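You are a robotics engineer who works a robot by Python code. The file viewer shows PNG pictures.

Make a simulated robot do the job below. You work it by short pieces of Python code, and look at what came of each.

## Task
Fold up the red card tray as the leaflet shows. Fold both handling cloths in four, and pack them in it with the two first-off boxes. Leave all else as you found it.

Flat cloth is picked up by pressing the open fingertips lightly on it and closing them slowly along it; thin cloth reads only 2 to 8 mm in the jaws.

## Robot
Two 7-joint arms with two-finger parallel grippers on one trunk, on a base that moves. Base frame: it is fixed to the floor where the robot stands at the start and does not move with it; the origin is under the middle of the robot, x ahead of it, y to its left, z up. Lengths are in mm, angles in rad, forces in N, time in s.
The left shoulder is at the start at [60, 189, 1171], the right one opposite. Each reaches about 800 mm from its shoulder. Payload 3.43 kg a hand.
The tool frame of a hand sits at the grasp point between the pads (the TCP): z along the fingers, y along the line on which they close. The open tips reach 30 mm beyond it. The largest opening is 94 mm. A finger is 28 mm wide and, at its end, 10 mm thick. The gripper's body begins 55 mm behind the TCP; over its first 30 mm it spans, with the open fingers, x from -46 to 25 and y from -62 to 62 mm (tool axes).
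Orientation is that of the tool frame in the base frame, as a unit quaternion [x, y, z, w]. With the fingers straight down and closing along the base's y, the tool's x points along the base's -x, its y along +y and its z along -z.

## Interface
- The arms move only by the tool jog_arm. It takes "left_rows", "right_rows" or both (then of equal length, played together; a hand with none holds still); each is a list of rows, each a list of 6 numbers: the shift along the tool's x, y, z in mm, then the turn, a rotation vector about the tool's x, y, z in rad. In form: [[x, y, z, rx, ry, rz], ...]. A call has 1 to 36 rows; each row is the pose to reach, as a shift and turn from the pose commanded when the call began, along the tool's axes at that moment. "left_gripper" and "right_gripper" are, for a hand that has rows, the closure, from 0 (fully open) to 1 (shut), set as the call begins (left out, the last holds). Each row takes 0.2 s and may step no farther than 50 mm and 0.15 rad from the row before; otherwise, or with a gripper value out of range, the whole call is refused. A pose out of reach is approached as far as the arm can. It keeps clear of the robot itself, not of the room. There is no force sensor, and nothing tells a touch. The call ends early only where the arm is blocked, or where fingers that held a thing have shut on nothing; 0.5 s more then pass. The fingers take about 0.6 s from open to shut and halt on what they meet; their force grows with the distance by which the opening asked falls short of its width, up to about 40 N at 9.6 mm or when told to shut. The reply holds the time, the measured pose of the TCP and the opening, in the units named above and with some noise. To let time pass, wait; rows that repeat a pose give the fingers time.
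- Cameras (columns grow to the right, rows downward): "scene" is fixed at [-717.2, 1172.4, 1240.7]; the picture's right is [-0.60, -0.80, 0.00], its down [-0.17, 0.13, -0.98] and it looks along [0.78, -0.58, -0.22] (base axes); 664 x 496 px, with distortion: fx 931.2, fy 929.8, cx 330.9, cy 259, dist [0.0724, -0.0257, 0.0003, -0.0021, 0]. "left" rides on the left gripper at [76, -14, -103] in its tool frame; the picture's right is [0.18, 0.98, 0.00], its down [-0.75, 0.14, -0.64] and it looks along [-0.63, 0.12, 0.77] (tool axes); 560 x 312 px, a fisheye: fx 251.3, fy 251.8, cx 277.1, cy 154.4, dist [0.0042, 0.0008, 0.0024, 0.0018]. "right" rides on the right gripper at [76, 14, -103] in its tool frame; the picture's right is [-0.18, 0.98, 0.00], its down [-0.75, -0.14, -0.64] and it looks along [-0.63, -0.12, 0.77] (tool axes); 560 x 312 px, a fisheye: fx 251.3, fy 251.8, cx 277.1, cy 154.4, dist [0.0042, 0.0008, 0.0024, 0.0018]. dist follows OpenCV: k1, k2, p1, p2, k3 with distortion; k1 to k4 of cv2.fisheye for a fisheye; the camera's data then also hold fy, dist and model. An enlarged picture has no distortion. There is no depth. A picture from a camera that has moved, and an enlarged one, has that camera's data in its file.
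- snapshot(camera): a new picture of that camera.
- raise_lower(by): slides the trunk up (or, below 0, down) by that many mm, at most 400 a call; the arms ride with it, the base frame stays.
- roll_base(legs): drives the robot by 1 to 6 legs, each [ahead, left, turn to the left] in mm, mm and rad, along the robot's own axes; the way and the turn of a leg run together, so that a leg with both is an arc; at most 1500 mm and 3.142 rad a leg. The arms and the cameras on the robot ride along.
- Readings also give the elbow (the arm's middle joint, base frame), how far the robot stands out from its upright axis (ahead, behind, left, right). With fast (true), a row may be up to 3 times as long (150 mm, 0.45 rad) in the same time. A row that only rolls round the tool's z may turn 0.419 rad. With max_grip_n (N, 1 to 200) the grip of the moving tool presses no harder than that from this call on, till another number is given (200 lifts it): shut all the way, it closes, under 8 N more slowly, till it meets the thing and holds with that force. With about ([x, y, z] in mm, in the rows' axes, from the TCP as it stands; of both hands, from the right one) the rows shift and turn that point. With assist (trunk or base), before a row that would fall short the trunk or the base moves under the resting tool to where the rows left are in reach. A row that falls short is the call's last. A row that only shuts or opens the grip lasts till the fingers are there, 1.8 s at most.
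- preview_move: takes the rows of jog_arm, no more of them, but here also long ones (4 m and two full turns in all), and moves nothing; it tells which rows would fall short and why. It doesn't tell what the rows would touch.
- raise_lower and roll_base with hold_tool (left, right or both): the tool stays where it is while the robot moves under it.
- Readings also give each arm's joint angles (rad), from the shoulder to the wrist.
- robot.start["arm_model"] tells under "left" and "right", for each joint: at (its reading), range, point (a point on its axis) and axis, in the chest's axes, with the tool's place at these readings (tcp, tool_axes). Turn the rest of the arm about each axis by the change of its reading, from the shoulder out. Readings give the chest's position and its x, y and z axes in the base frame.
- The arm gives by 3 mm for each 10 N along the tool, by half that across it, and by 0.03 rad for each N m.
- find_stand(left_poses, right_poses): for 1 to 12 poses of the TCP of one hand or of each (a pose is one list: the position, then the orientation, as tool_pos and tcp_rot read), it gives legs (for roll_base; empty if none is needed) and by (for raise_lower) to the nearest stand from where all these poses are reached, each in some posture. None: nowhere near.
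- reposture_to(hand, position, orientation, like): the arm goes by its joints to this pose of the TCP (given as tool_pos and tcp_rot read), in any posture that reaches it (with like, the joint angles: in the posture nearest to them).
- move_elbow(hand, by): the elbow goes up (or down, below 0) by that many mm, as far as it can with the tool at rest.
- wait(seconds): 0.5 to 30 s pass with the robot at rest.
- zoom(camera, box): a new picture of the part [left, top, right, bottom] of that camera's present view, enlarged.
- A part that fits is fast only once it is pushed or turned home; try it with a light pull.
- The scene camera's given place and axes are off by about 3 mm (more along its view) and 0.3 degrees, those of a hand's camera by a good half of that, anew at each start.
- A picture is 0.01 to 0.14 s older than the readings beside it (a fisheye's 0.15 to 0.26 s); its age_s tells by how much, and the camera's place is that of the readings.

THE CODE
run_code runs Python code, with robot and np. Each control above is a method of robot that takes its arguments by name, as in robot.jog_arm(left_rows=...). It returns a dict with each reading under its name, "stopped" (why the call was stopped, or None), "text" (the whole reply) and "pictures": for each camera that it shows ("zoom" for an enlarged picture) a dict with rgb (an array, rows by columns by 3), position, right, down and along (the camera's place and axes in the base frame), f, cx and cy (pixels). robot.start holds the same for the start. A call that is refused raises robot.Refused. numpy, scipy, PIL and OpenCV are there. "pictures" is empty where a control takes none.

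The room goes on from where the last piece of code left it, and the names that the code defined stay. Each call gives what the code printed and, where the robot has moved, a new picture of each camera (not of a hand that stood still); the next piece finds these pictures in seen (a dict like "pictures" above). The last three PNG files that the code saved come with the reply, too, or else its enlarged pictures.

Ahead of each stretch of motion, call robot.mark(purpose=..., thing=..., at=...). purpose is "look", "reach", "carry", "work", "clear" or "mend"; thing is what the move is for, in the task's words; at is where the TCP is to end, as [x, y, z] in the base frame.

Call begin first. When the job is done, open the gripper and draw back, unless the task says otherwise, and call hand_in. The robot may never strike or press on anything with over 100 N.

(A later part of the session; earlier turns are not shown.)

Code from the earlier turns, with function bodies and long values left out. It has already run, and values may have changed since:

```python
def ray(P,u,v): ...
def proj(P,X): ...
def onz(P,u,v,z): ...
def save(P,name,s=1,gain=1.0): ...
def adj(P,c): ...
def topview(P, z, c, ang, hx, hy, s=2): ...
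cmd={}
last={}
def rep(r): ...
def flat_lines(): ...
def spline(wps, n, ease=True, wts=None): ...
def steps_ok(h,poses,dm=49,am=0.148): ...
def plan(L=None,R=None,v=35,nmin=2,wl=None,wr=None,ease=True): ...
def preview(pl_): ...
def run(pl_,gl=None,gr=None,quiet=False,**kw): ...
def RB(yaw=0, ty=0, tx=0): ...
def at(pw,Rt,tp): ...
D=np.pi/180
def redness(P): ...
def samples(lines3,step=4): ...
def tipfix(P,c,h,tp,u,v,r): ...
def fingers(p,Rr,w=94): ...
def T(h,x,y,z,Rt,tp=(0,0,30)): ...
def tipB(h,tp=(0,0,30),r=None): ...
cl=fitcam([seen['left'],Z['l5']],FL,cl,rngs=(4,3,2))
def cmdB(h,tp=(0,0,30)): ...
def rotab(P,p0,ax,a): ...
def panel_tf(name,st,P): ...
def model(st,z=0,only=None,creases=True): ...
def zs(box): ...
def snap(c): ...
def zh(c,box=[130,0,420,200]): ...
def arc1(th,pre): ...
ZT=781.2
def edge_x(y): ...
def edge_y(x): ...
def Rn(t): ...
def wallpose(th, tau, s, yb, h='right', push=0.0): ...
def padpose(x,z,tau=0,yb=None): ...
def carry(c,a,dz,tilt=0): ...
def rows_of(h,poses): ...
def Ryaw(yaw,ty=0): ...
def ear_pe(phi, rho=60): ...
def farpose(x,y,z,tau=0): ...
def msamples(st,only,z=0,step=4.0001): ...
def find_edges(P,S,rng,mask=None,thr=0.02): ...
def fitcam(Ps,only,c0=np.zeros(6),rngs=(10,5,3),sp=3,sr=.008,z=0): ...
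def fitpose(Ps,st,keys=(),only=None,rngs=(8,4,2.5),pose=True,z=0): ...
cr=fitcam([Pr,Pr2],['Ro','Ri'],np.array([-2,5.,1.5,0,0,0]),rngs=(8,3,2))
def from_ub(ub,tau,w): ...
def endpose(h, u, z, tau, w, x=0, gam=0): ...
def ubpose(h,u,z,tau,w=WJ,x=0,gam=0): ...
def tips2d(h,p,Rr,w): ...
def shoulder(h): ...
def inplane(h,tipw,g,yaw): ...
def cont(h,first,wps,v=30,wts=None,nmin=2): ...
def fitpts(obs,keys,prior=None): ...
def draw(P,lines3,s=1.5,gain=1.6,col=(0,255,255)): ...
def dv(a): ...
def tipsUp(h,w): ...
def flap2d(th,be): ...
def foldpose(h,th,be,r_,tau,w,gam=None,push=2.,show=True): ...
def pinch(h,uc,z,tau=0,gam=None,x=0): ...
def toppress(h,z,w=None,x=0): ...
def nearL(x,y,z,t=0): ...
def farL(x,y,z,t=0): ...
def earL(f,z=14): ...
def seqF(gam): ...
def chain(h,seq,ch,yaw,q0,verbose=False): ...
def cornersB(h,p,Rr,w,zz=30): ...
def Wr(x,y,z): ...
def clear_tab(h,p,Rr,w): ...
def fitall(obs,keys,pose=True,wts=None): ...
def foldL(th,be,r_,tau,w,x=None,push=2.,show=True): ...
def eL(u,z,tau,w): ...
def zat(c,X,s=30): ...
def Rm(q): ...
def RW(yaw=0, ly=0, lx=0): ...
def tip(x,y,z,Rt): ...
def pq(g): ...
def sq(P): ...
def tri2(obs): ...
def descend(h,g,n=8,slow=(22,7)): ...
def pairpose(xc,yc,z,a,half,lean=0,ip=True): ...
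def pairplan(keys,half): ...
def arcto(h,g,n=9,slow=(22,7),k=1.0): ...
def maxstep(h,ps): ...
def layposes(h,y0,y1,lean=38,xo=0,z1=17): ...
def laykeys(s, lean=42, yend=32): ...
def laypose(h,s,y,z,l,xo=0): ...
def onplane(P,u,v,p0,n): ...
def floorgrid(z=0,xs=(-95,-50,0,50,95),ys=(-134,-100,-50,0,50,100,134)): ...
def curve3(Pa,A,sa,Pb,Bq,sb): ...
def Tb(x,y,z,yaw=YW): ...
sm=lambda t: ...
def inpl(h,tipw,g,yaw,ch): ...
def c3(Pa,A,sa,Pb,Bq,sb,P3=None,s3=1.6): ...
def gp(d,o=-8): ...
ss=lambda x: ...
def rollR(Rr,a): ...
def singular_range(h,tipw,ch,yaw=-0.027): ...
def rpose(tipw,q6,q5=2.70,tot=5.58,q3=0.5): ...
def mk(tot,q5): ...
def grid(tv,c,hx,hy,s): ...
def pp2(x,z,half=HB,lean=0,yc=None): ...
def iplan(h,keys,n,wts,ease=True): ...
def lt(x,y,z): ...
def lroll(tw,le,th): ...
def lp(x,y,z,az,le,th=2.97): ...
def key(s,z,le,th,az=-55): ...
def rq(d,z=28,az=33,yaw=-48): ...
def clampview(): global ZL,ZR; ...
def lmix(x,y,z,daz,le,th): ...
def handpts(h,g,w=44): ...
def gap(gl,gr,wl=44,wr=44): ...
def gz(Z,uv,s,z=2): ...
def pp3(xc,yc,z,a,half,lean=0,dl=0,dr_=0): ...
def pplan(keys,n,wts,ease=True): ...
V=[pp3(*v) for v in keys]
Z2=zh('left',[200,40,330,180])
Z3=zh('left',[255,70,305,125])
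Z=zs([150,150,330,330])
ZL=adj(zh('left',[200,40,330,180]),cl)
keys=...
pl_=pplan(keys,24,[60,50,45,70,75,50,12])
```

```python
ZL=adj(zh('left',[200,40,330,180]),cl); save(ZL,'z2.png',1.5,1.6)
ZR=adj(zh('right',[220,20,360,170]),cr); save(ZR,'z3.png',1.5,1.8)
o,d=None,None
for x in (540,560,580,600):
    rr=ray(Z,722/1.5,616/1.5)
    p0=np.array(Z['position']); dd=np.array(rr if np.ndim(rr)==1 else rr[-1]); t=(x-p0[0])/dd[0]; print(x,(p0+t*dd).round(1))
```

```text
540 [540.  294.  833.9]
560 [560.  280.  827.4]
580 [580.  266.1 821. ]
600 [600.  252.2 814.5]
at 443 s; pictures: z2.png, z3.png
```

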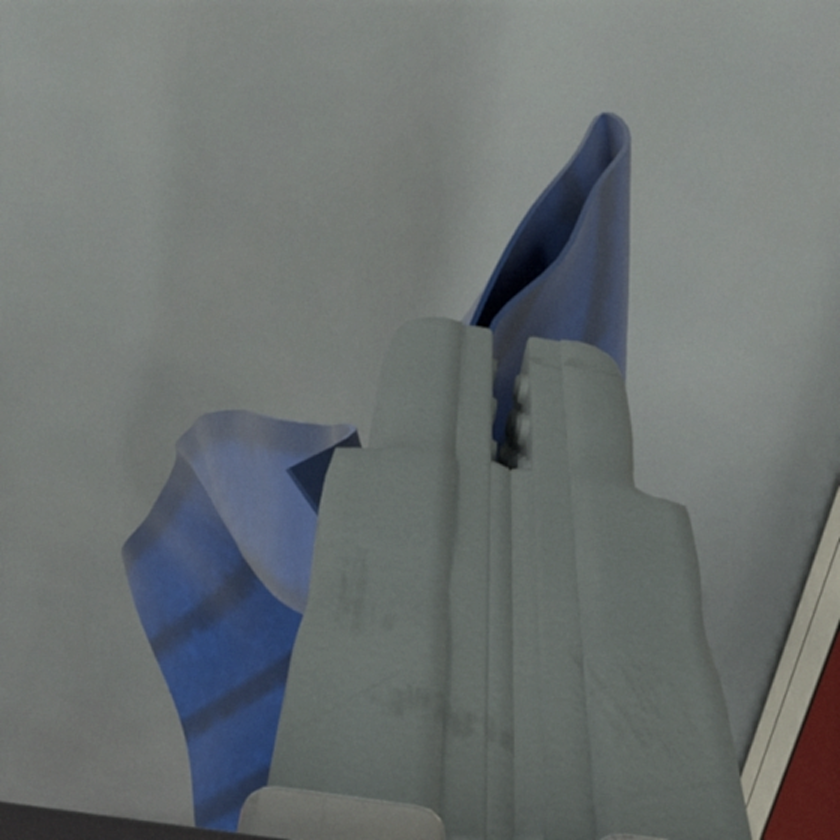

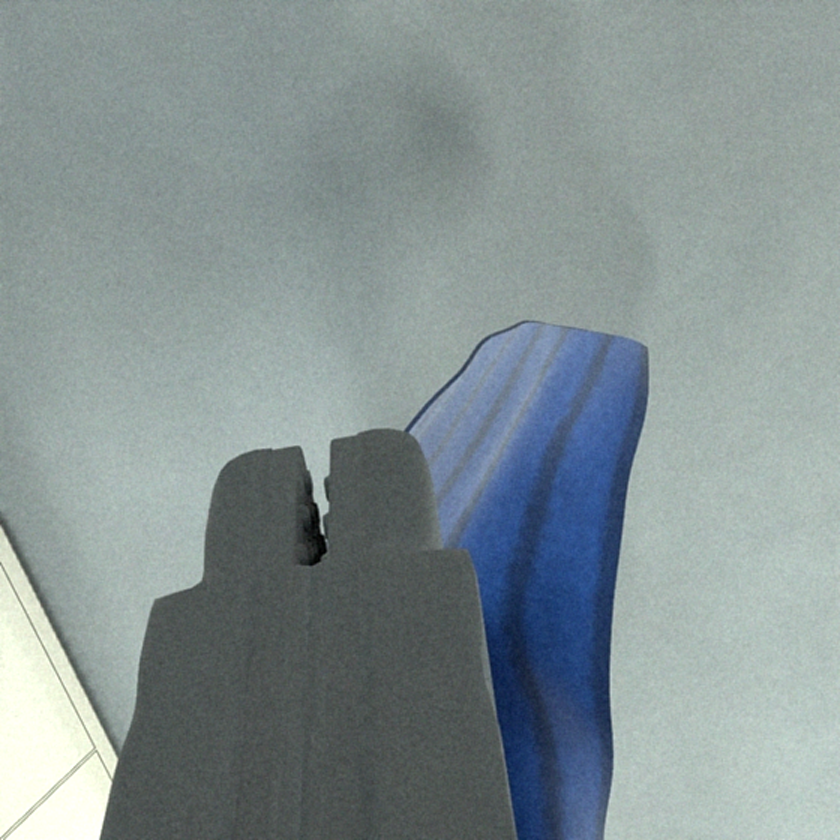

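```python
print(tri2([(Z,722/1.5,616/1.5),(ZR,648/1.5,346/1.5),(ZL,123/1.5,552/1.5)]))
Z3=zh('right',[250,80,300,135]); save(Z3,'z3.png',1.5,2.6)
Z4=zs([270,150,330,220]); save(Z4,'z1.png',1.5,1.8)
r=robot.wait(seconds=0.5); rep(r)
```

```text
(array([525.62 , 304.679, 837.339]), np.float64(1.668187909949662))
t=443.6 stopped=None
 left p=[ 576.5  462.  1055.5] w=2.4 q=[-0.11  0.54  0.26  1.4  -0.    0.84 -1.43] dp=[-0.4 -0.4 -0. ] dr=[0.002 0.    0.   ]
 right p=[ 577.1  234.2 1050.6] w=2.0 q=[-0.2   0.64  0.15  1.4   0.    0.84 -1.4 ] dp=[ 0.2  0.7 -0.4] dr=[ 0.001 -0.006 -0.006]
at 444 s; pictures: scene, z3.png, z1.png
```

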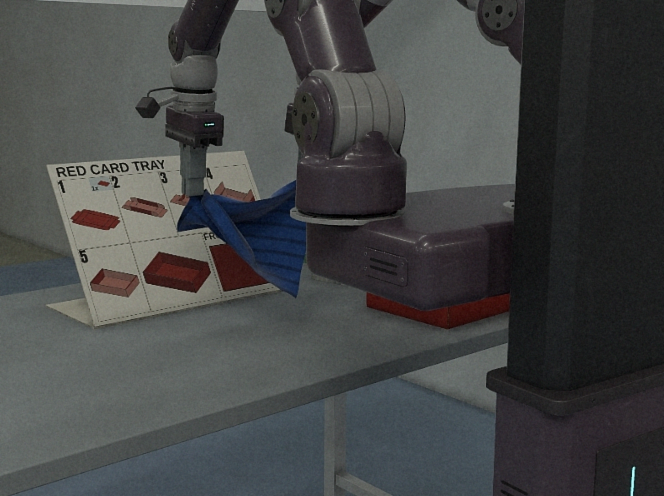

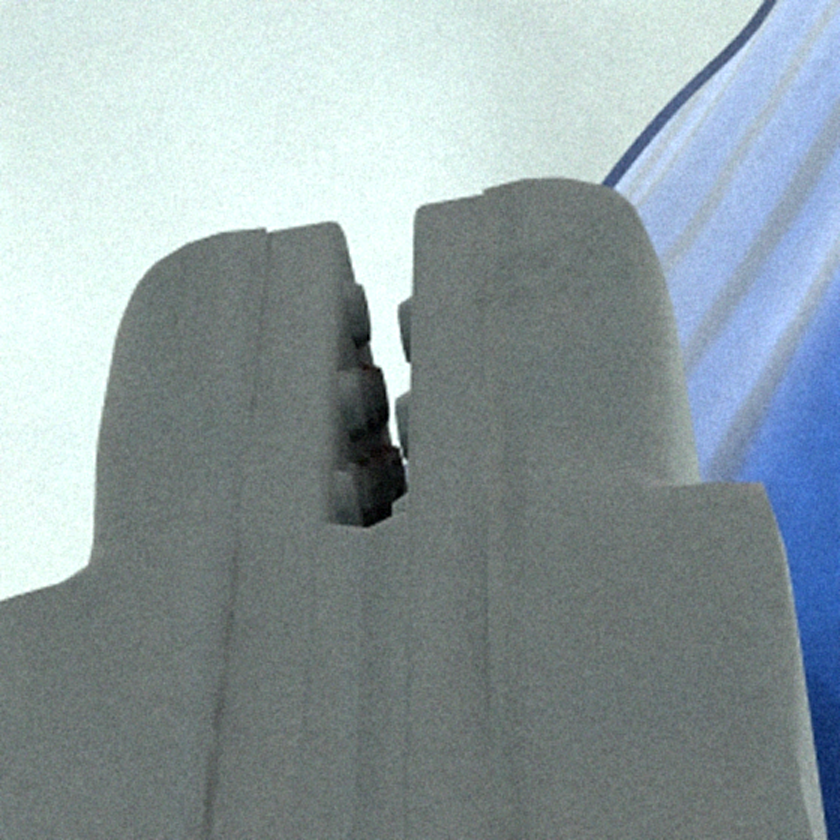

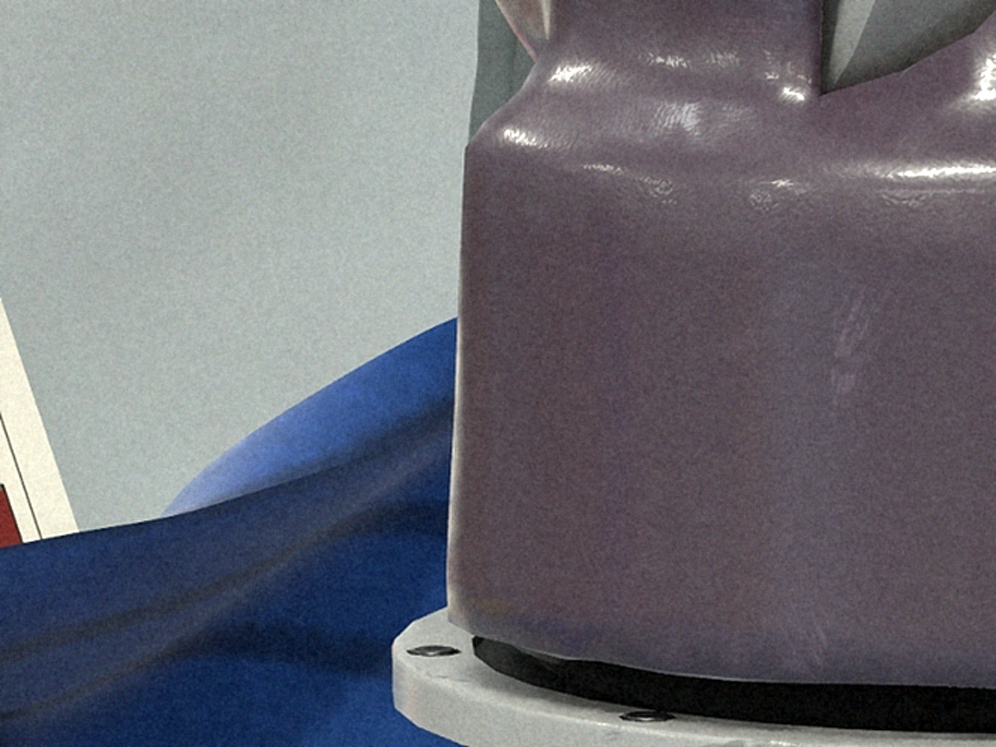

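```python
keys=[(580,348,240,0,114,6),(530,348,225,0,114,2),(495,348,190,0,114,0),(505,348,145,0,114,0),(548,348,92,0,114,0),(598,348,42,0,114,0),(632,348,11,0,114,0),(638,348,5,0,114,0)]
pl_=pplan(keys,22,[52,50,45,68,70,46,10]); preview(pl_); print([steps_ok(h,pl_[h],49) for h in pl_])
robot.mark(purpose='mend',thing='blue handling cloth (lay it out)',at=[float(x) for x in pl_['right'][-1][0]])
r=run(pl_)
Z=zs([170,240,370,390]); save(Z,'z1.png',1.5,1.6)
```

```text
preview: every row is in reach
[True, True]
t=449.6 stopped=None
 left p=[637.3 462.2 820.8] w=2.4 q=[-0.09  1.35  0.16  0.78  0.    0.85 -1.45] dp=[-0.7  0.2  0.1] dr=[ 0.     0.003 -0.001]
 right p=[638.8 234.2 815.6] w=2.0 q=[-0.18  1.49  0.03  0.69  0.    0.93 -1.42] dp=[ 0.8  0.2 -0.6] dr=[0.    0.003 0.   ]
left joints allow a turn about the tool's z of: [1.571, -4.363] right joints allow a turn about the tool's z of: [4.363, -1.571]
at 450 s; pictures: scene, right, left, z1.png
```

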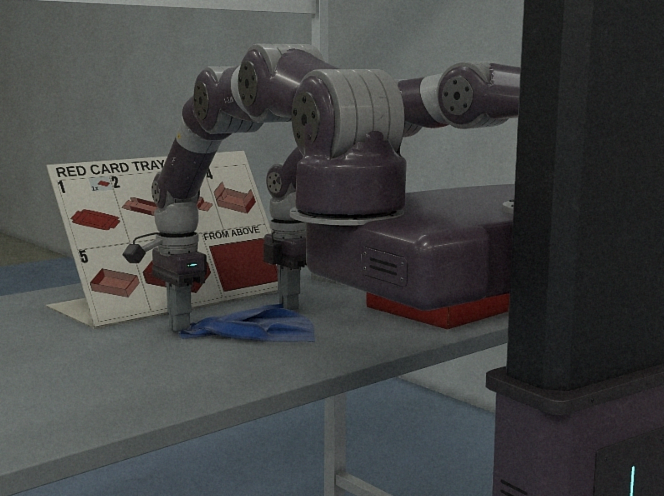

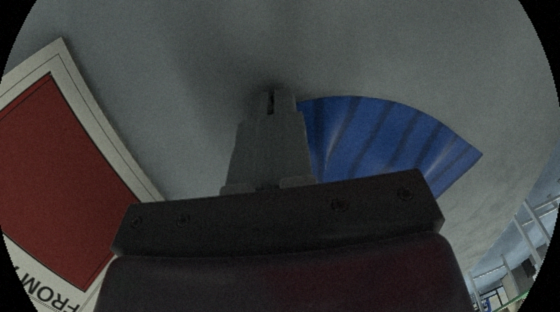

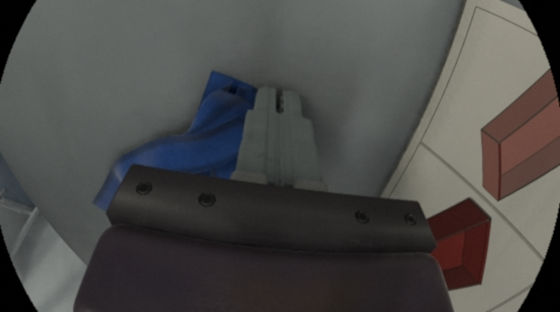

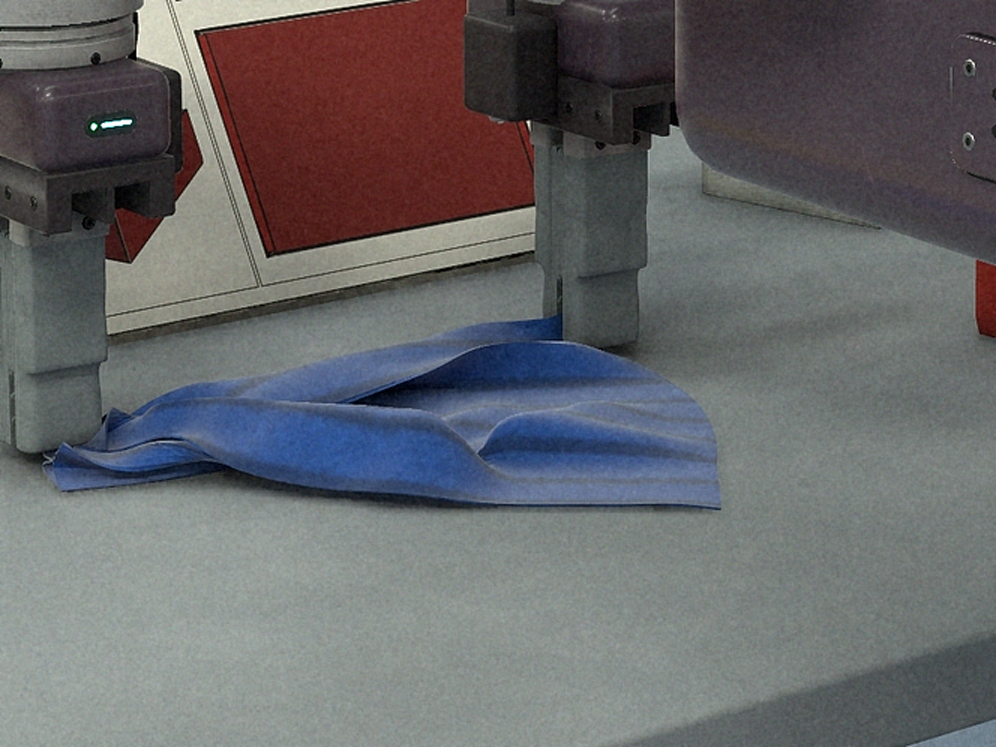

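```python
ZL=adj(zh('left',[80,50,300,230]),cl); save(ZL,'z2.png',1.5,1.6)
ZR=adj(zh('right',[250,70,500,210]),cr); save(ZR,'z3.png',1.5,1.8)
Z=zs([225,290,325,350]); save(Z,'z1.png',1.5,1.7)
```

```text
at 450 s; pictures: z2.png, z3.png, z1.png
```

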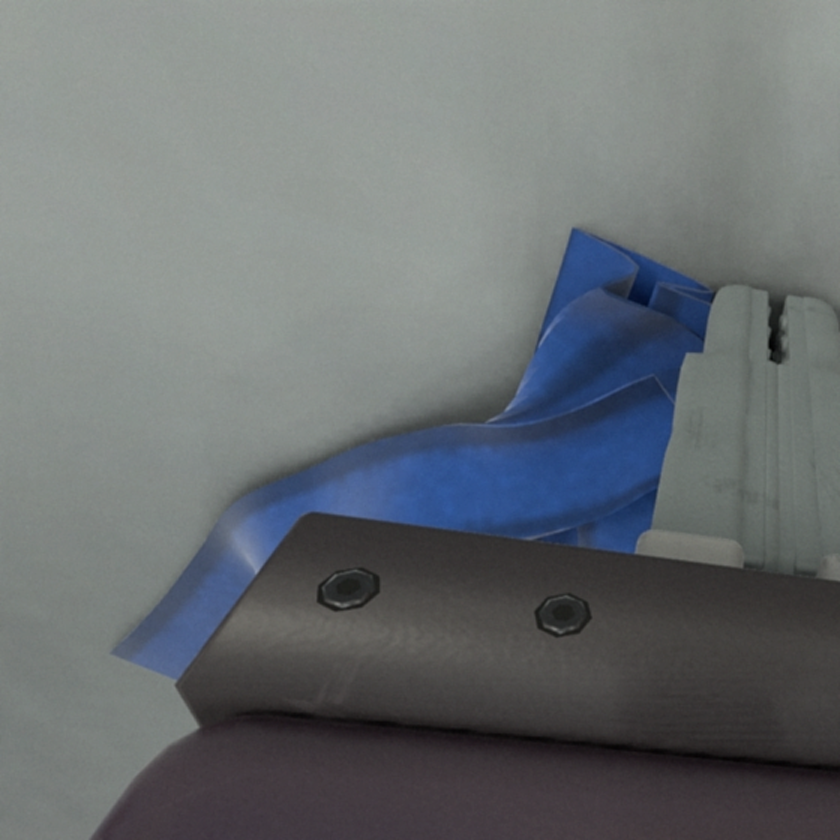

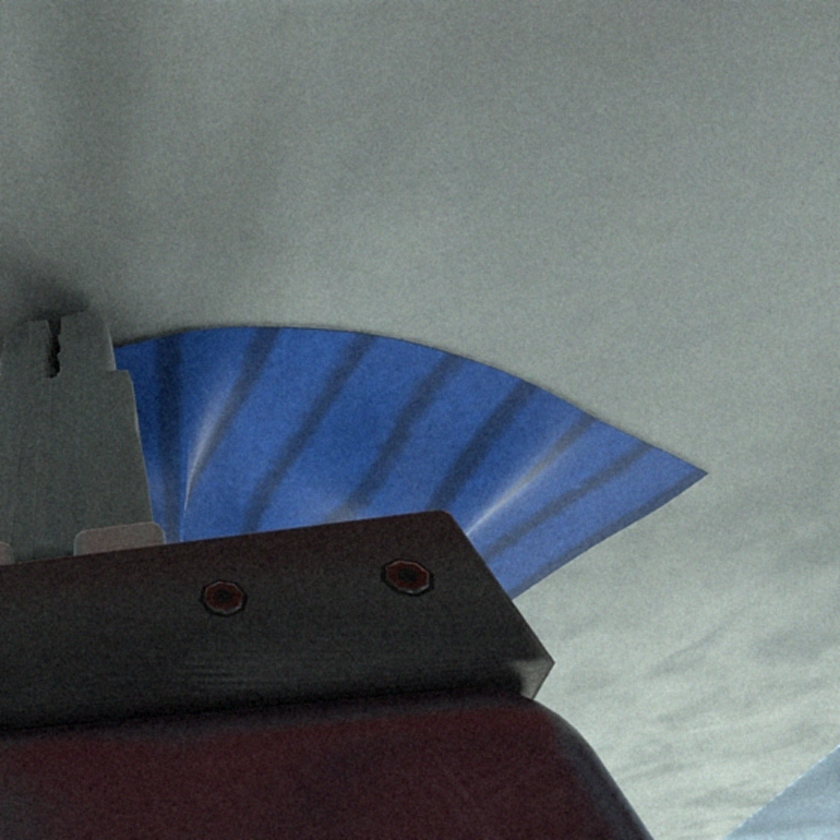

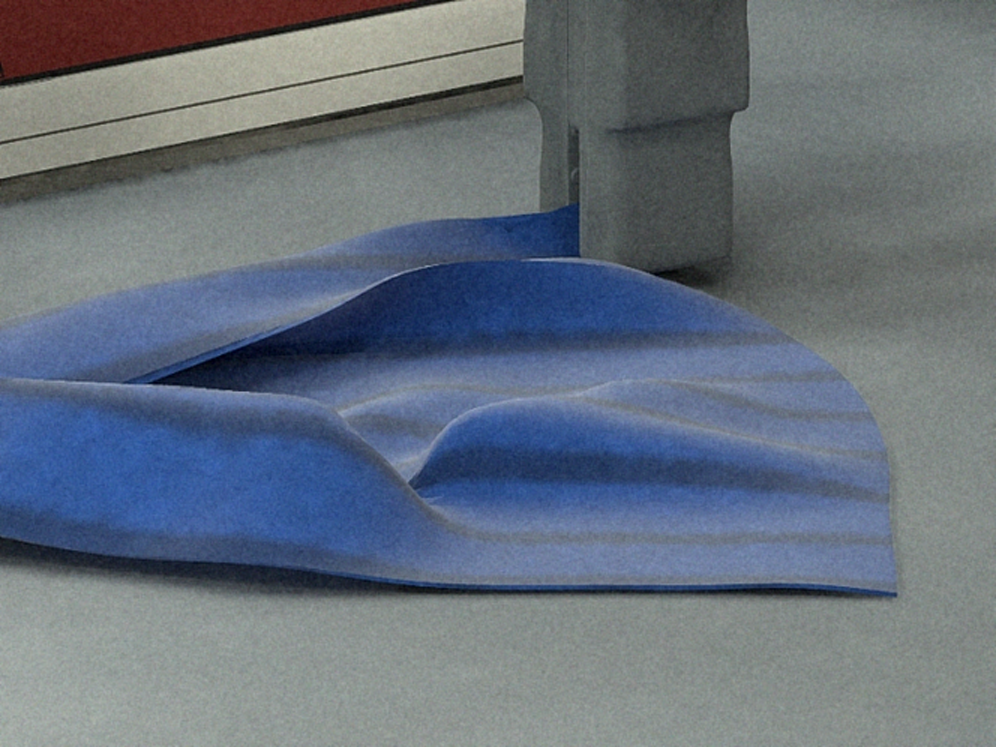

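```python
print('B0',onz(Z,897/1.5,596/1.5,ZT+1).round(1),onz(ZR,708/1.5,473/1.5,ZT+1).round(1),onz(ZL,112/1.5,655/1.5,ZT+1).round(1))
print(tri2([(Z,897/1.5,596/1.5),(ZR,708/1.5,473/1.5),(ZL,112/1.5,655/1.5)]))
for uv in [(655,443),(598,413),(535,381),(455,353),(366,334),(270,327),(168,335),(115,346)]:
    print(uv,onz(ZR,uv[0]/1.5,uv[1]/1.5,ZT+1).round(1))
for uv in [(230,505),(490,422),(655,377),(575,228)]:
    print('L',uv,onz(ZL,uv[0]/1.5,uv[1]/1.5,ZT+1).round(1),onz(ZL,uv[0]/1.5,uv[1]/1.5,ZT+20).round(1))
Z5=zs([172,300,242,350]); save(Z5,'z1.png',1.5,1.7)
```

```text
B0 [452.5 314.3 782.2] [449.3 316.4 782.2] [451.1 312.1 782.2]
(array([451.936, 314.387, 783.237]), np.float64(0.8741167696206978))
(655, 443) [470.5 300.4 782.2]
(598, 413) [491.1 285.5 782.2]
(535, 381) [511.9 270.8 782.2]
(455, 353) [535.2 257.6 782.2]
(366, 334) [558.8 247.4 782.2]
(270, 327) [582.9 240.7 782.2]
(168, 335) [608.4 237.9 782.2]
(115, 346) [622.  238.4 782.2]
L (230, 505) [507.1 388.6 782.2] [522.8 409.  801.2]
L (490, 422) [576.1 428.8 782.2] [582.5 443.7 801.2]
L (655, 377) [614.  448.7 782.2] [615.2 460.9 801.2]
L (575, 228) [595.5 480.2 782.2] [599.2 488.2 801.2]
at 450 s; pictures: z1.png
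```

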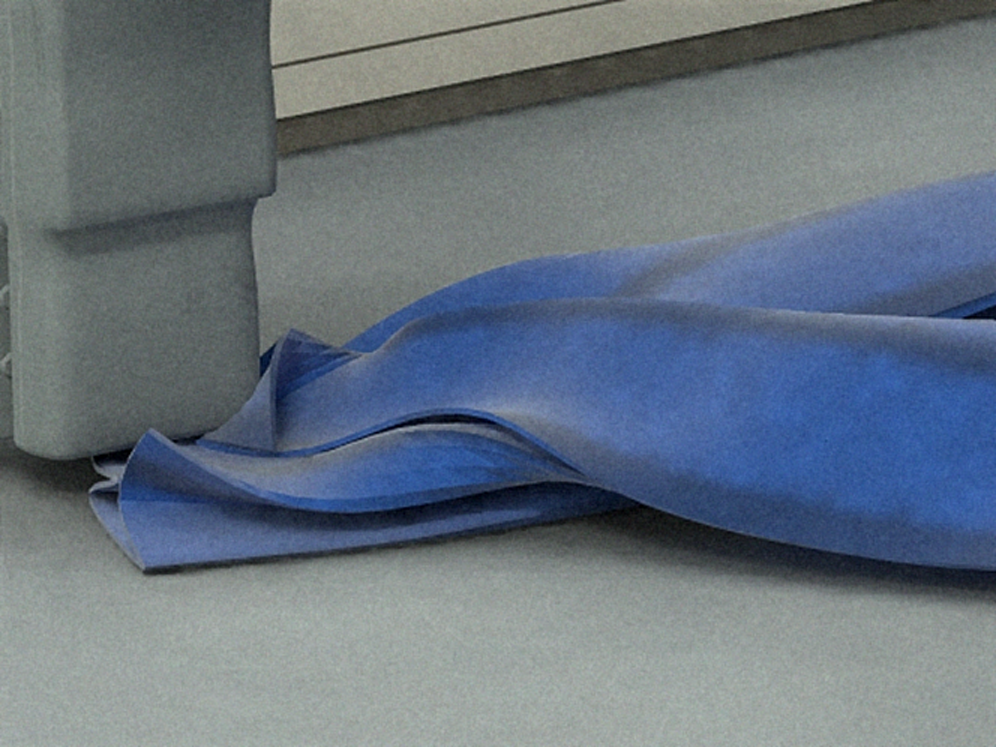

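```python
n=14
Lk=[(638,462,9.5,0,-np.pi/2),(640,463,24,0,-np.pi/2),(625,455,62,0,-1.5),(540,395,75,0,-1.0),(480,332,55,0,-37*D)]
Rk=[(638,234,5,0,np.pi/2),(638,232,16,0,np.pi/2),(636,232,42,0,np.pi/2+0.1),(634,238,58,0,2.2),(632,245,58,0,155*D)]
pl_={'left':[cmd['left']]*2+iplan('left',Lk,n,[25,42,100,90]),'right':[cmd['right']]*2+iplan('right',Rk,n,[25,42,100,90])}
preview(pl_); print([steps_ok(h,pl_[h],49) for h in pl_],[round(gap(a,b,34,34)) for a,b in zip(pl_['left'],pl_['right'])])
```

```text
preview: every row is in reach
[True, True] [132, 132, 134, 135, 133, 128, 120, 110, 99, 91, 84, 79, 75, 72, 71, 71]
at 450 s; pictures: scene
```

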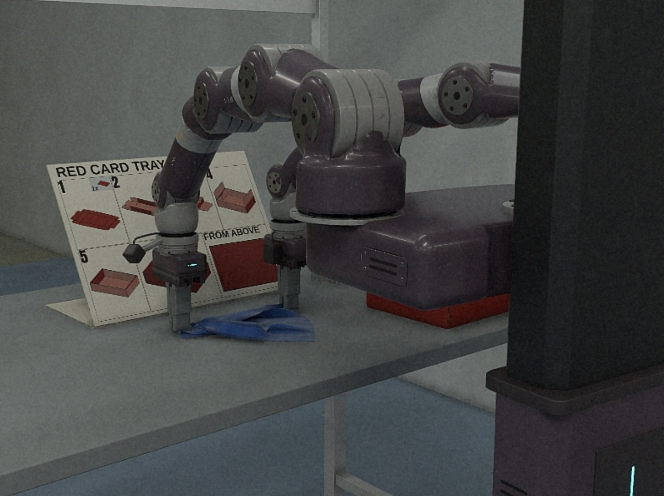

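```python
robot.mark(purpose='mend',thing='blue handling cloth (let go, reach for two clean corners)',at=[float(x) for x in pl_['left'][-1][0]])
r=run(pl_,gl=1-36/94,gr=1-36/94)
ZL=adj(zh('left',[170,10,400,190]),cl); save(ZL,'z2.png',1.5,1.6)
ZR=adj(zh('right',[170,10,400,190]),cr); save(ZR,'z3.png',1.5,1.8)
Z=zs([170,270,330,365]); save(Z,'z1.png',1.5,1.7)
```

```text
t=453.6 stopped=None
 left p=[478.8 331.9 865.9] w=36.4 q=[-0.45  0.78  0.48  1.41 -0.02  0.47 -0.15] dp=[-1.2 -0.1 -0.3] dr=[ 0.006 -0.002 -0.002]
 right p=[632.2 244.7 869. ] w=36.0 q=[-0.2   1.29  0.09  0.84 -0.    0.92 -2.53] dp=[ 0.2 -0.3 -0.2] dr=[-0.004 -0.001  0.001]
left joints allow a turn about the tool's z of: [2.793, -3.142] right joints allow a turn about the tool's z of: [5.411, -0.349]
at 454 s; pictures: scene, right, left, z2.png, z3.png, z1.png
```

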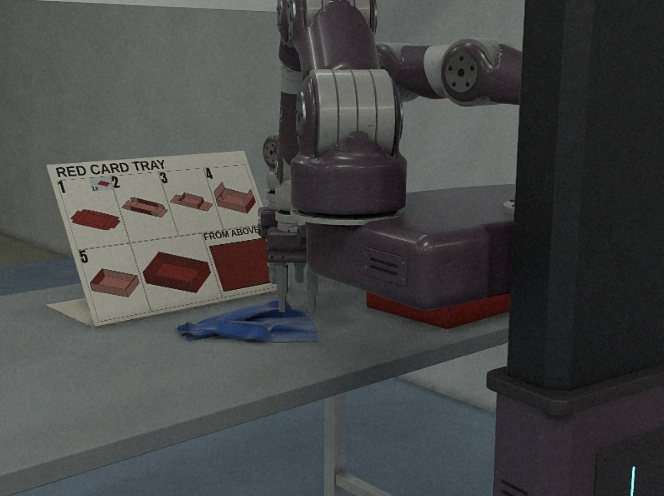

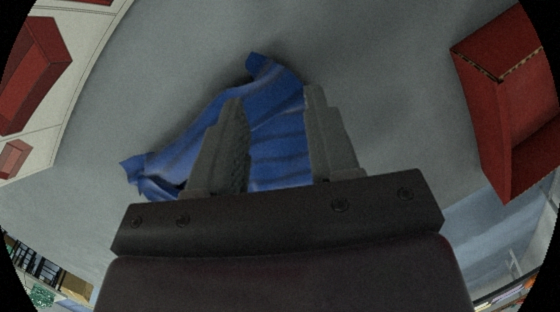

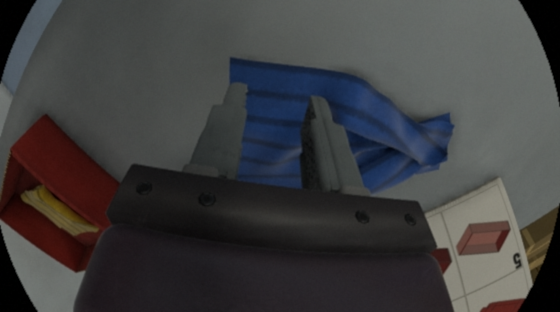

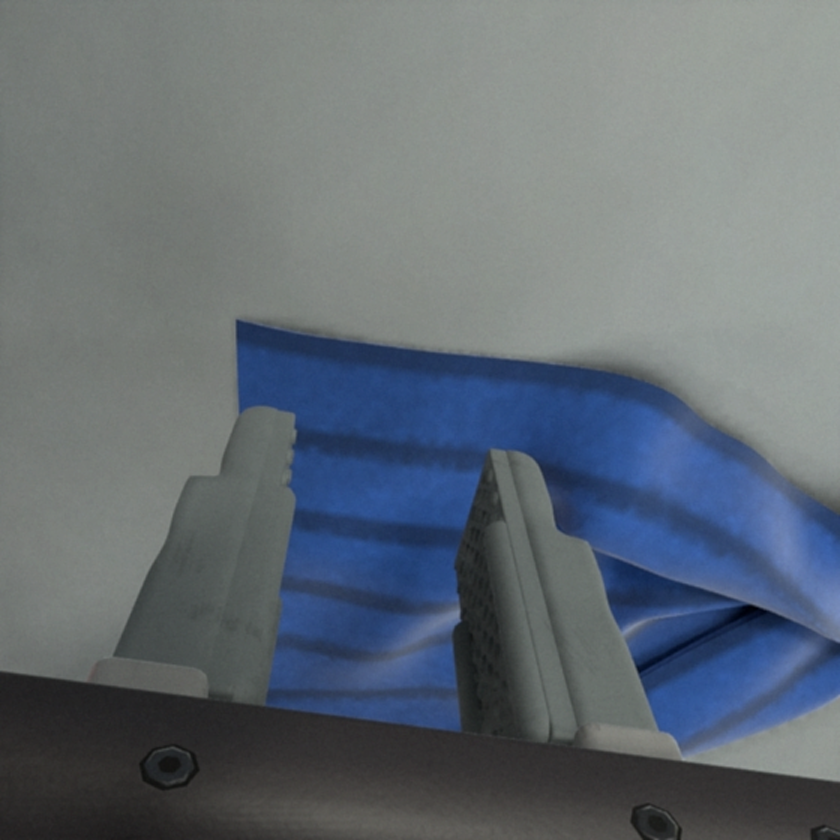

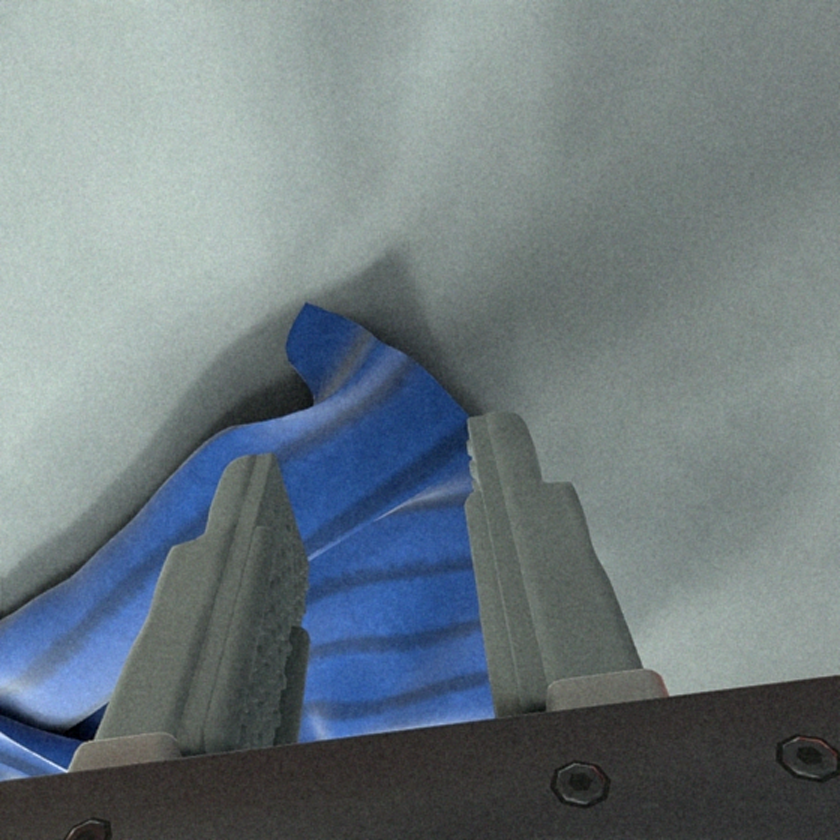

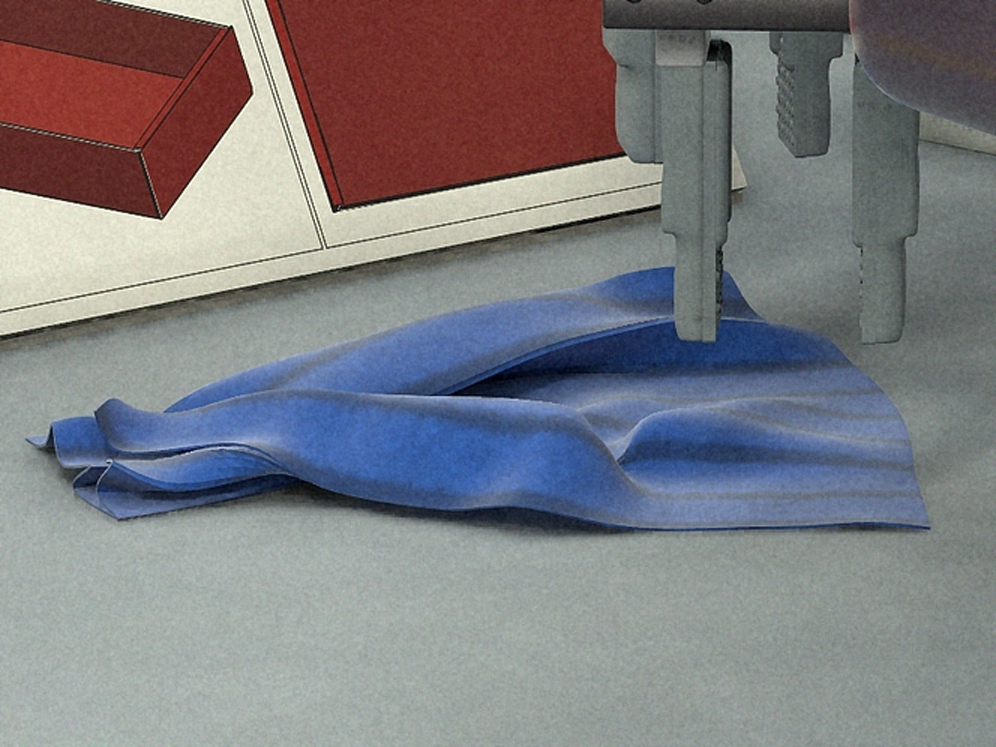

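```python
for z in (1,10,15,20,25,30):
    X=onz(ZR,307/1.5,303/1.5,ZT+z); print(z,X.round(1),(proj(Z,X)[0]*1.5).round(0))
for uv in [(286,350),(314,405),(380,342),(410,358),(467,415),(397,250),(225,430)]:
    for z in (1,12,22):
        X=onz(ZR,uv[0]/1.5,uv[1]/1.5,ZT+z); print(uv,z,X.round(1),(proj(Z,X)[0]*1.5).round(0),end=' | ')
    print()
print('B0',onz(ZL,236/1.5,320/1.5,ZT+1).round(1),onz(Z,931/1.5,528/1.5,ZT+1).round(1),onz(ZL,239/1.5,410/1.5,ZT+1).round(1),onz(ZL,500/1.5,357/1.5,ZT+1).round(1))
from PIL import Image
PR=adj(snap('right'),cr); PL=adj(snap('left'),cl)
def tvs(P,z,c,hx,hy,s,name,g=1.6):
    tv=topview(P,z,c,0,hx,hy,s); tv=np.clip(np.array(tv).astype(float)*g,0,255).astype(np.uint8); im=grid(tv,c,hx,hy,s)
    (im if hasattr(im,'save') else Image.fromarray(im)).save(name)
tvs(ZR,ZT+5,(620,265),70,70,6,'t1.png'); tvs(ZL,ZT+1,(490,330),70,70,6,'t2.png')
```

```text
1 [655.5 254.  782.2] [661. 323.]
10 [657.2 251.7 791.2] [663. 291.]
15 [658.2 250.4 796.2] [665. 273.]
20 [659.1 249.2 801.2] [667. 255.]
25 [660.1 247.9 806.2] [668. 237.]
30 [661.  246.6 811.2] [670. 220.]
(286, 350) 1 [649.8 265.7 782.2] [638. 333.] | (286, 350) 12 [652.2 262.3 793.2] [643. 293.] | (286, 350) 22 [654.4 259.1 803.2] [647. 257.] | 
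(314, 405) 1 [634.1 269.3 782.2] [658. 347.] | (314, 405) 12 [637.4 265.6 793.2] [662. 306.] | (314, 405) 22 [640.4 262.3 803.2] [665. 269.] | 
(380, 342) 1 [637.3 245.  782.2] [721. 331.] | (380, 342) 12 [640.4 242.7 793.2] [721. 292.] | (380, 342) 22 [643.3 240.6 803.2] [721. 255.] | 
(410, 358) 1 [629.4 241.1 782.2] [747. 335.] | (410, 358) 12 [633.  239.  793.2] [746. 295.] | (410, 358) 22 [636.2 237.2 803.2] [745. 259.] | 
(467, 415) 1 [607.5 237.4 782.2] [801. 350.] | (467, 415) 12 [612.3 235.5 793.2] [796. 308.] | (467, 415) 22 [616.7 233.9 803.2] [792. 271.] | 
(397, 250) 1 [652.3 229.  782.2] [737. 312.] | (397, 250) 12 [654.6 227.7 793.2] [736. 274.] | (397, 250) 22 [656.7 226.4 803.2] [735. 239.] | 
(225, 430) 1 [642.9 293.6 782.2] [570. 354.] | (225, 430) 12 [645.7 288.6 793.2] [579. 312.] | (225, 430) 22 [648.3 284.  803.2] [587. 275.] | 
B0 [447.5 308.9 782.2] [448.5 308.1 782.2] [467.  296.8 782.2] [484.3 362.8 782.2]
at 454 s; pictures: t1.png, t2.png
```

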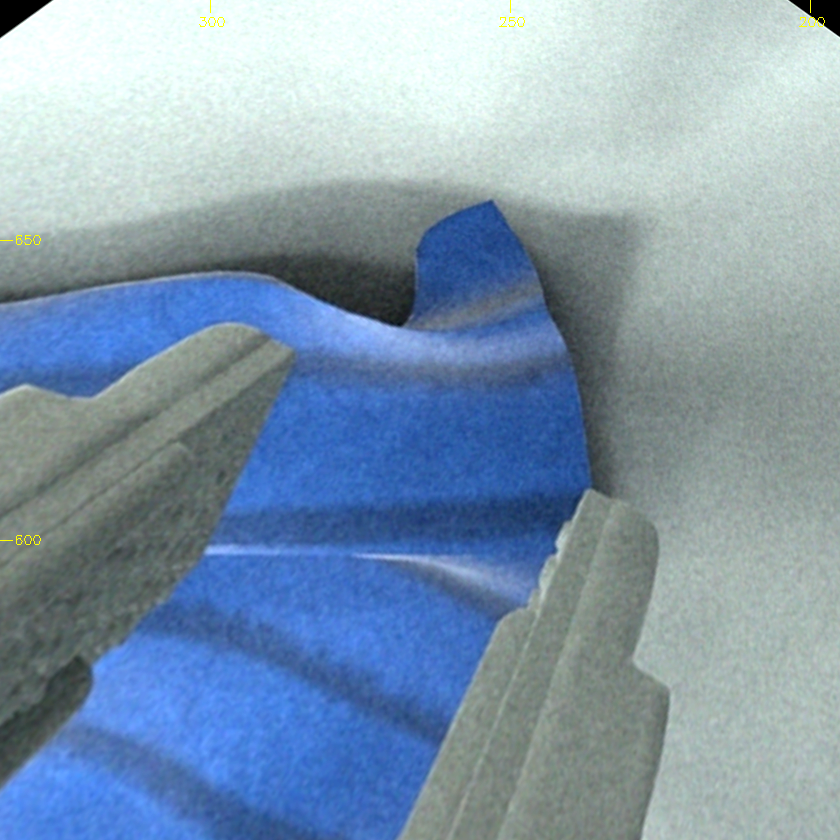

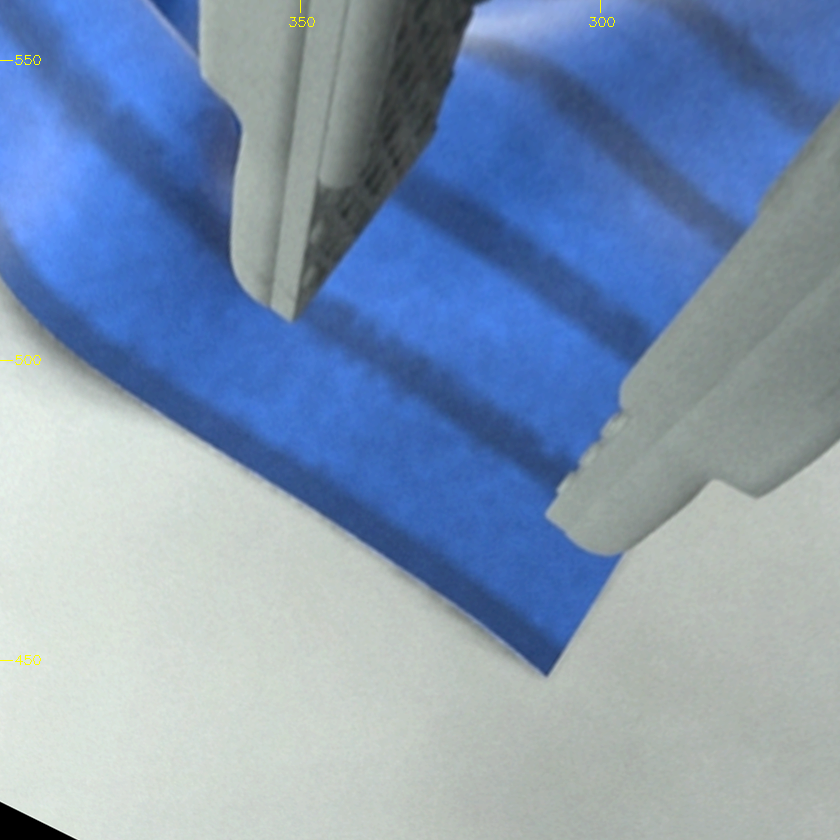

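```python
for h,Zc,uvs in(('right',ZR,[(468,418),(272,454)]),('left',ZL,[(295,414),(493,450)])):
    p,Rm=cmd[h]; zt=p[2]-30
    X=[onz(Zc,u/1.5,v/1.5,zt) for u,v in uvs]
    print(h,[(Rm.T@(x-p)).round(1) for x in X],'mid',(Rm.T@((X[0]+X[1])/2-p)).round(1),np.linalg.norm(X[0]-X[1]).round(1))
```

```text
right [array([ 7. , 15.4, 30. ]), array([  6.9, -23.7,  30. ])] mid [ 7.  -4.1 30. ] 39.1
left [array([ 16. , -19.5,  30. ]), array([15.7, 18.8, 30. ])] mid [15.9 -0.3 30. ] 38.3
at 454 s; pictures: none, as the robot has not moved
```

```python
n=4
Lk=[(480,332,55,0,-37*D),(475.5,320.2,20,0,-34.4*D)]
Rk=[(632,245,58,0,155*D),(628,258,19,0,170*D)]
pl_={'left':iplan('left',Lk,n,[1]),'right':iplan('right',Rk,n,[1])}
preview(pl_); print([steps_ok(h,pl_[h],49) for h in pl_],[round(gap(a,b,34,34)) for a,b in zip(pl_['left'],pl_['right'])])
robot.mark(purpose='reach',thing='blue handling cloth (two corners)',at=[475.5,320.2,814.7])
r=run(pl_,gl=1-31/94,gr=1-31/94)
ZL=adj(zh('left',[200,30,360,170]),cl); save(ZL,'z2.png',1.5,1.6)
ZR=adj(zh('right',[200,30,360,170]),cr); save(ZR,'z3.png',1.5,1.8)
Z=zs([245,280,335,350]); save(Z,'z1.png',1.5,1.7)
```

```text
preview: every row is in reach
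[True, True] [66, 61, 55, 51]
Traceback (most recent call last):
  File "code255", line 7, in <module>
    r=run(pl_,gl=1-31/94,gr=1-31/94)
  File "code12", line 39, in run
    if not quiet or r['stopped']: rep(r)
                                  ~~~^^^
  File "code10", line 12, in rep
    p,Rr=meas(r,h)
         ~~~~^^^^^
  File "code10", line 5, in meas
    def meas(r,h): return np.array(r[h+'_tool_pos'],float),Rm(r[h+'_tcp_rot'])
                                                           ~~^^^^^^^^^^^^^^^^^
TypeError: 'numpy.ndarray' object is not callable
at 455 s; pictures: scene, right, left
```

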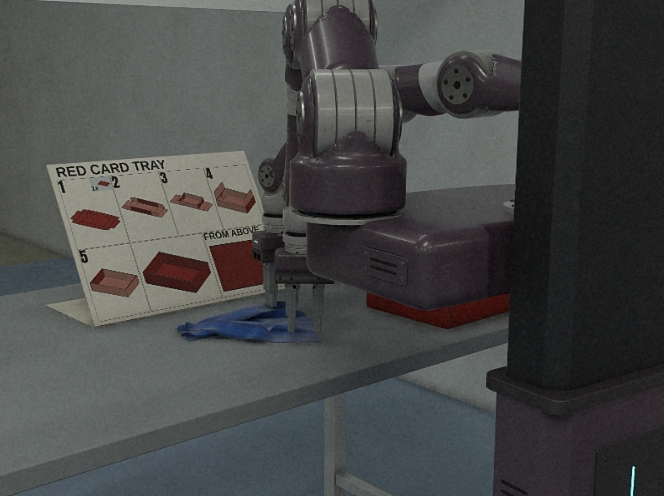

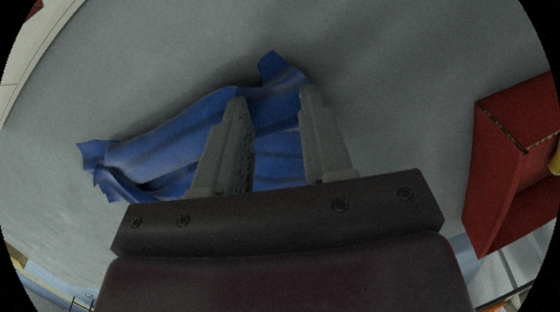

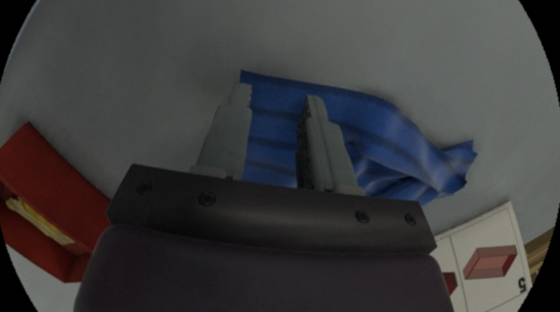

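```python
from scipy.spatial.transform import Rotation as _Rot
def Rm(q): return _Rot.from_quat(np.array(q,float)).as_matrix()
rep(last['r'])
ZL=adj(zh('left',[200,30,360,170]),cl); save(ZL,'z2.png',1.5,1.6)
ZR=adj(zh('right',[200,30,360,170]),cr); save(ZR,'z3.png',1.5,1.8)
Z=zs([245,280,335,350]); save(Z,'z1.png',1.5,1.7)
```

```text
t=454.7 stopped=None
 left p=[475.4 320.  830.7] w=31.2 q=[-0.48  0.88  0.49  1.34 -0.02  0.42 -0.08] dp=[-0.1 -0.2 -0.5] dr=[ 0.003 -0.005 -0.003]
 right p=[627.8 257.7 829.6] w=30.8 q=[-0.23  1.4   0.08  0.77 -0.    0.9  -2.77] dp=[-0.2 -0.3 -0.6] dr=[-0.002  0.004 -0.004]
left joints allow a turn about the tool's z of: [2.793, -2.967] right joints allow a turn about the tool's z of: [5.76, -0.175]
at 455 s; pictures: z2.png, z3.png, z1.png
```

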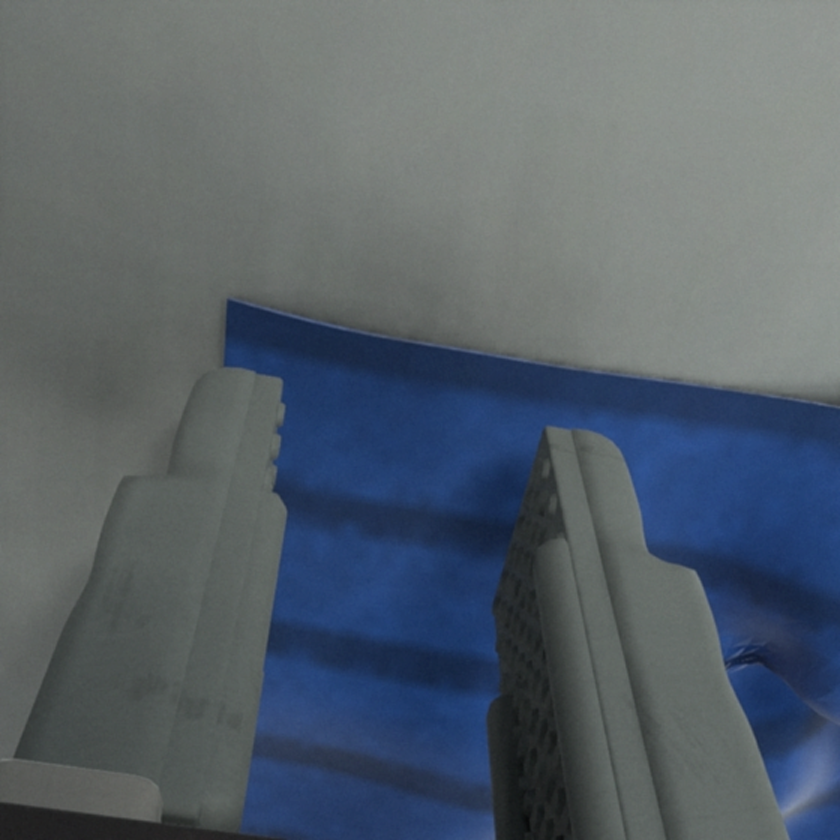

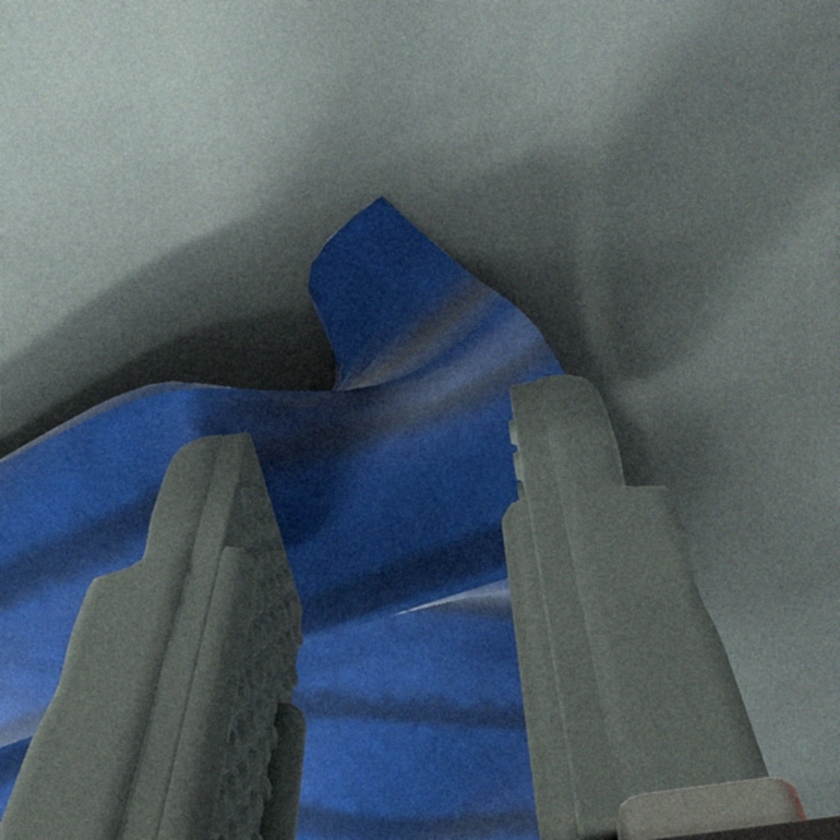

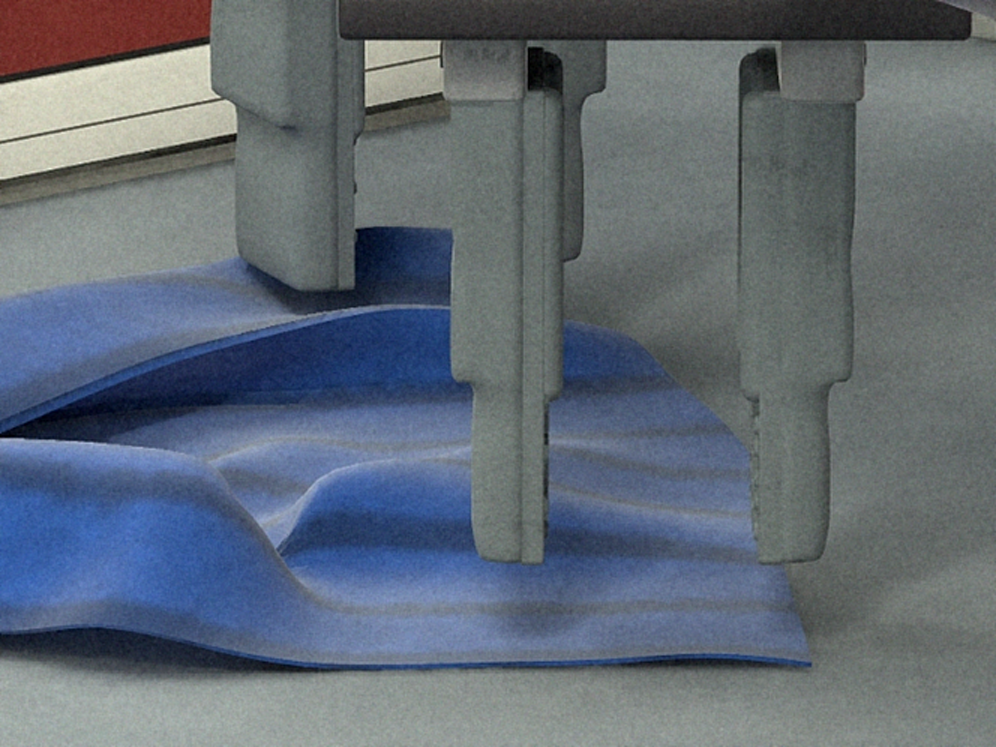

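```python
n=4
Lk=[(475.5,320.2,20,0,-34.4*D),(476.8,322.7,9,0,-34.4*D),(476.9,322.8,3.3,0,-34.4*D)]
Rk=[(628,258,19,0,170*D),(629,260,7,0,170*D),(629,260,-1.6,0,170*D)]
pl_={'left':iplan('left',Lk,n,[1,0.8]),'right':iplan('right',Rk,n,[1,0.8])}
preview(pl_)
r=run(pl_)
ZL=adj(zh('left',[200,30,360,170]),cl); save(ZL,'z2.png',1.5,1.6)
ZR=adj(zh('right',[200,30,360,170]),cr); save(ZR,'z3.png',1.5,1.8)
Z=zs([245,280,335,350]); save(Z,'z1.png',1.5,1.7)
```

```text
preview: every row is in reach
t=456.1 stopped=None
 left p=[476.3 322.5 816.2] w=31.2 q=[-0.47  0.92  0.5   1.31 -0.01  0.41 -0.09] dp=[-0.6 -0.3  1.7] dr=[ 0.001 -0.004 -0.003]
 right p=[629.3 259.8 813.5] w=30.8 q=[-0.23  1.47  0.06  0.7  -0.    0.9  -2.77] dp=[ 0.3 -0.2  3.9] dr=[-0.004 -0.004  0.002]
left joints allow a turn about the tool's z of: [2.793, -2.967] right joints allow a turn about the tool's z of: [5.76, -0.175]
at 456 s; pictures: scene, right, left, z2.png, z3.png, z1.png
```

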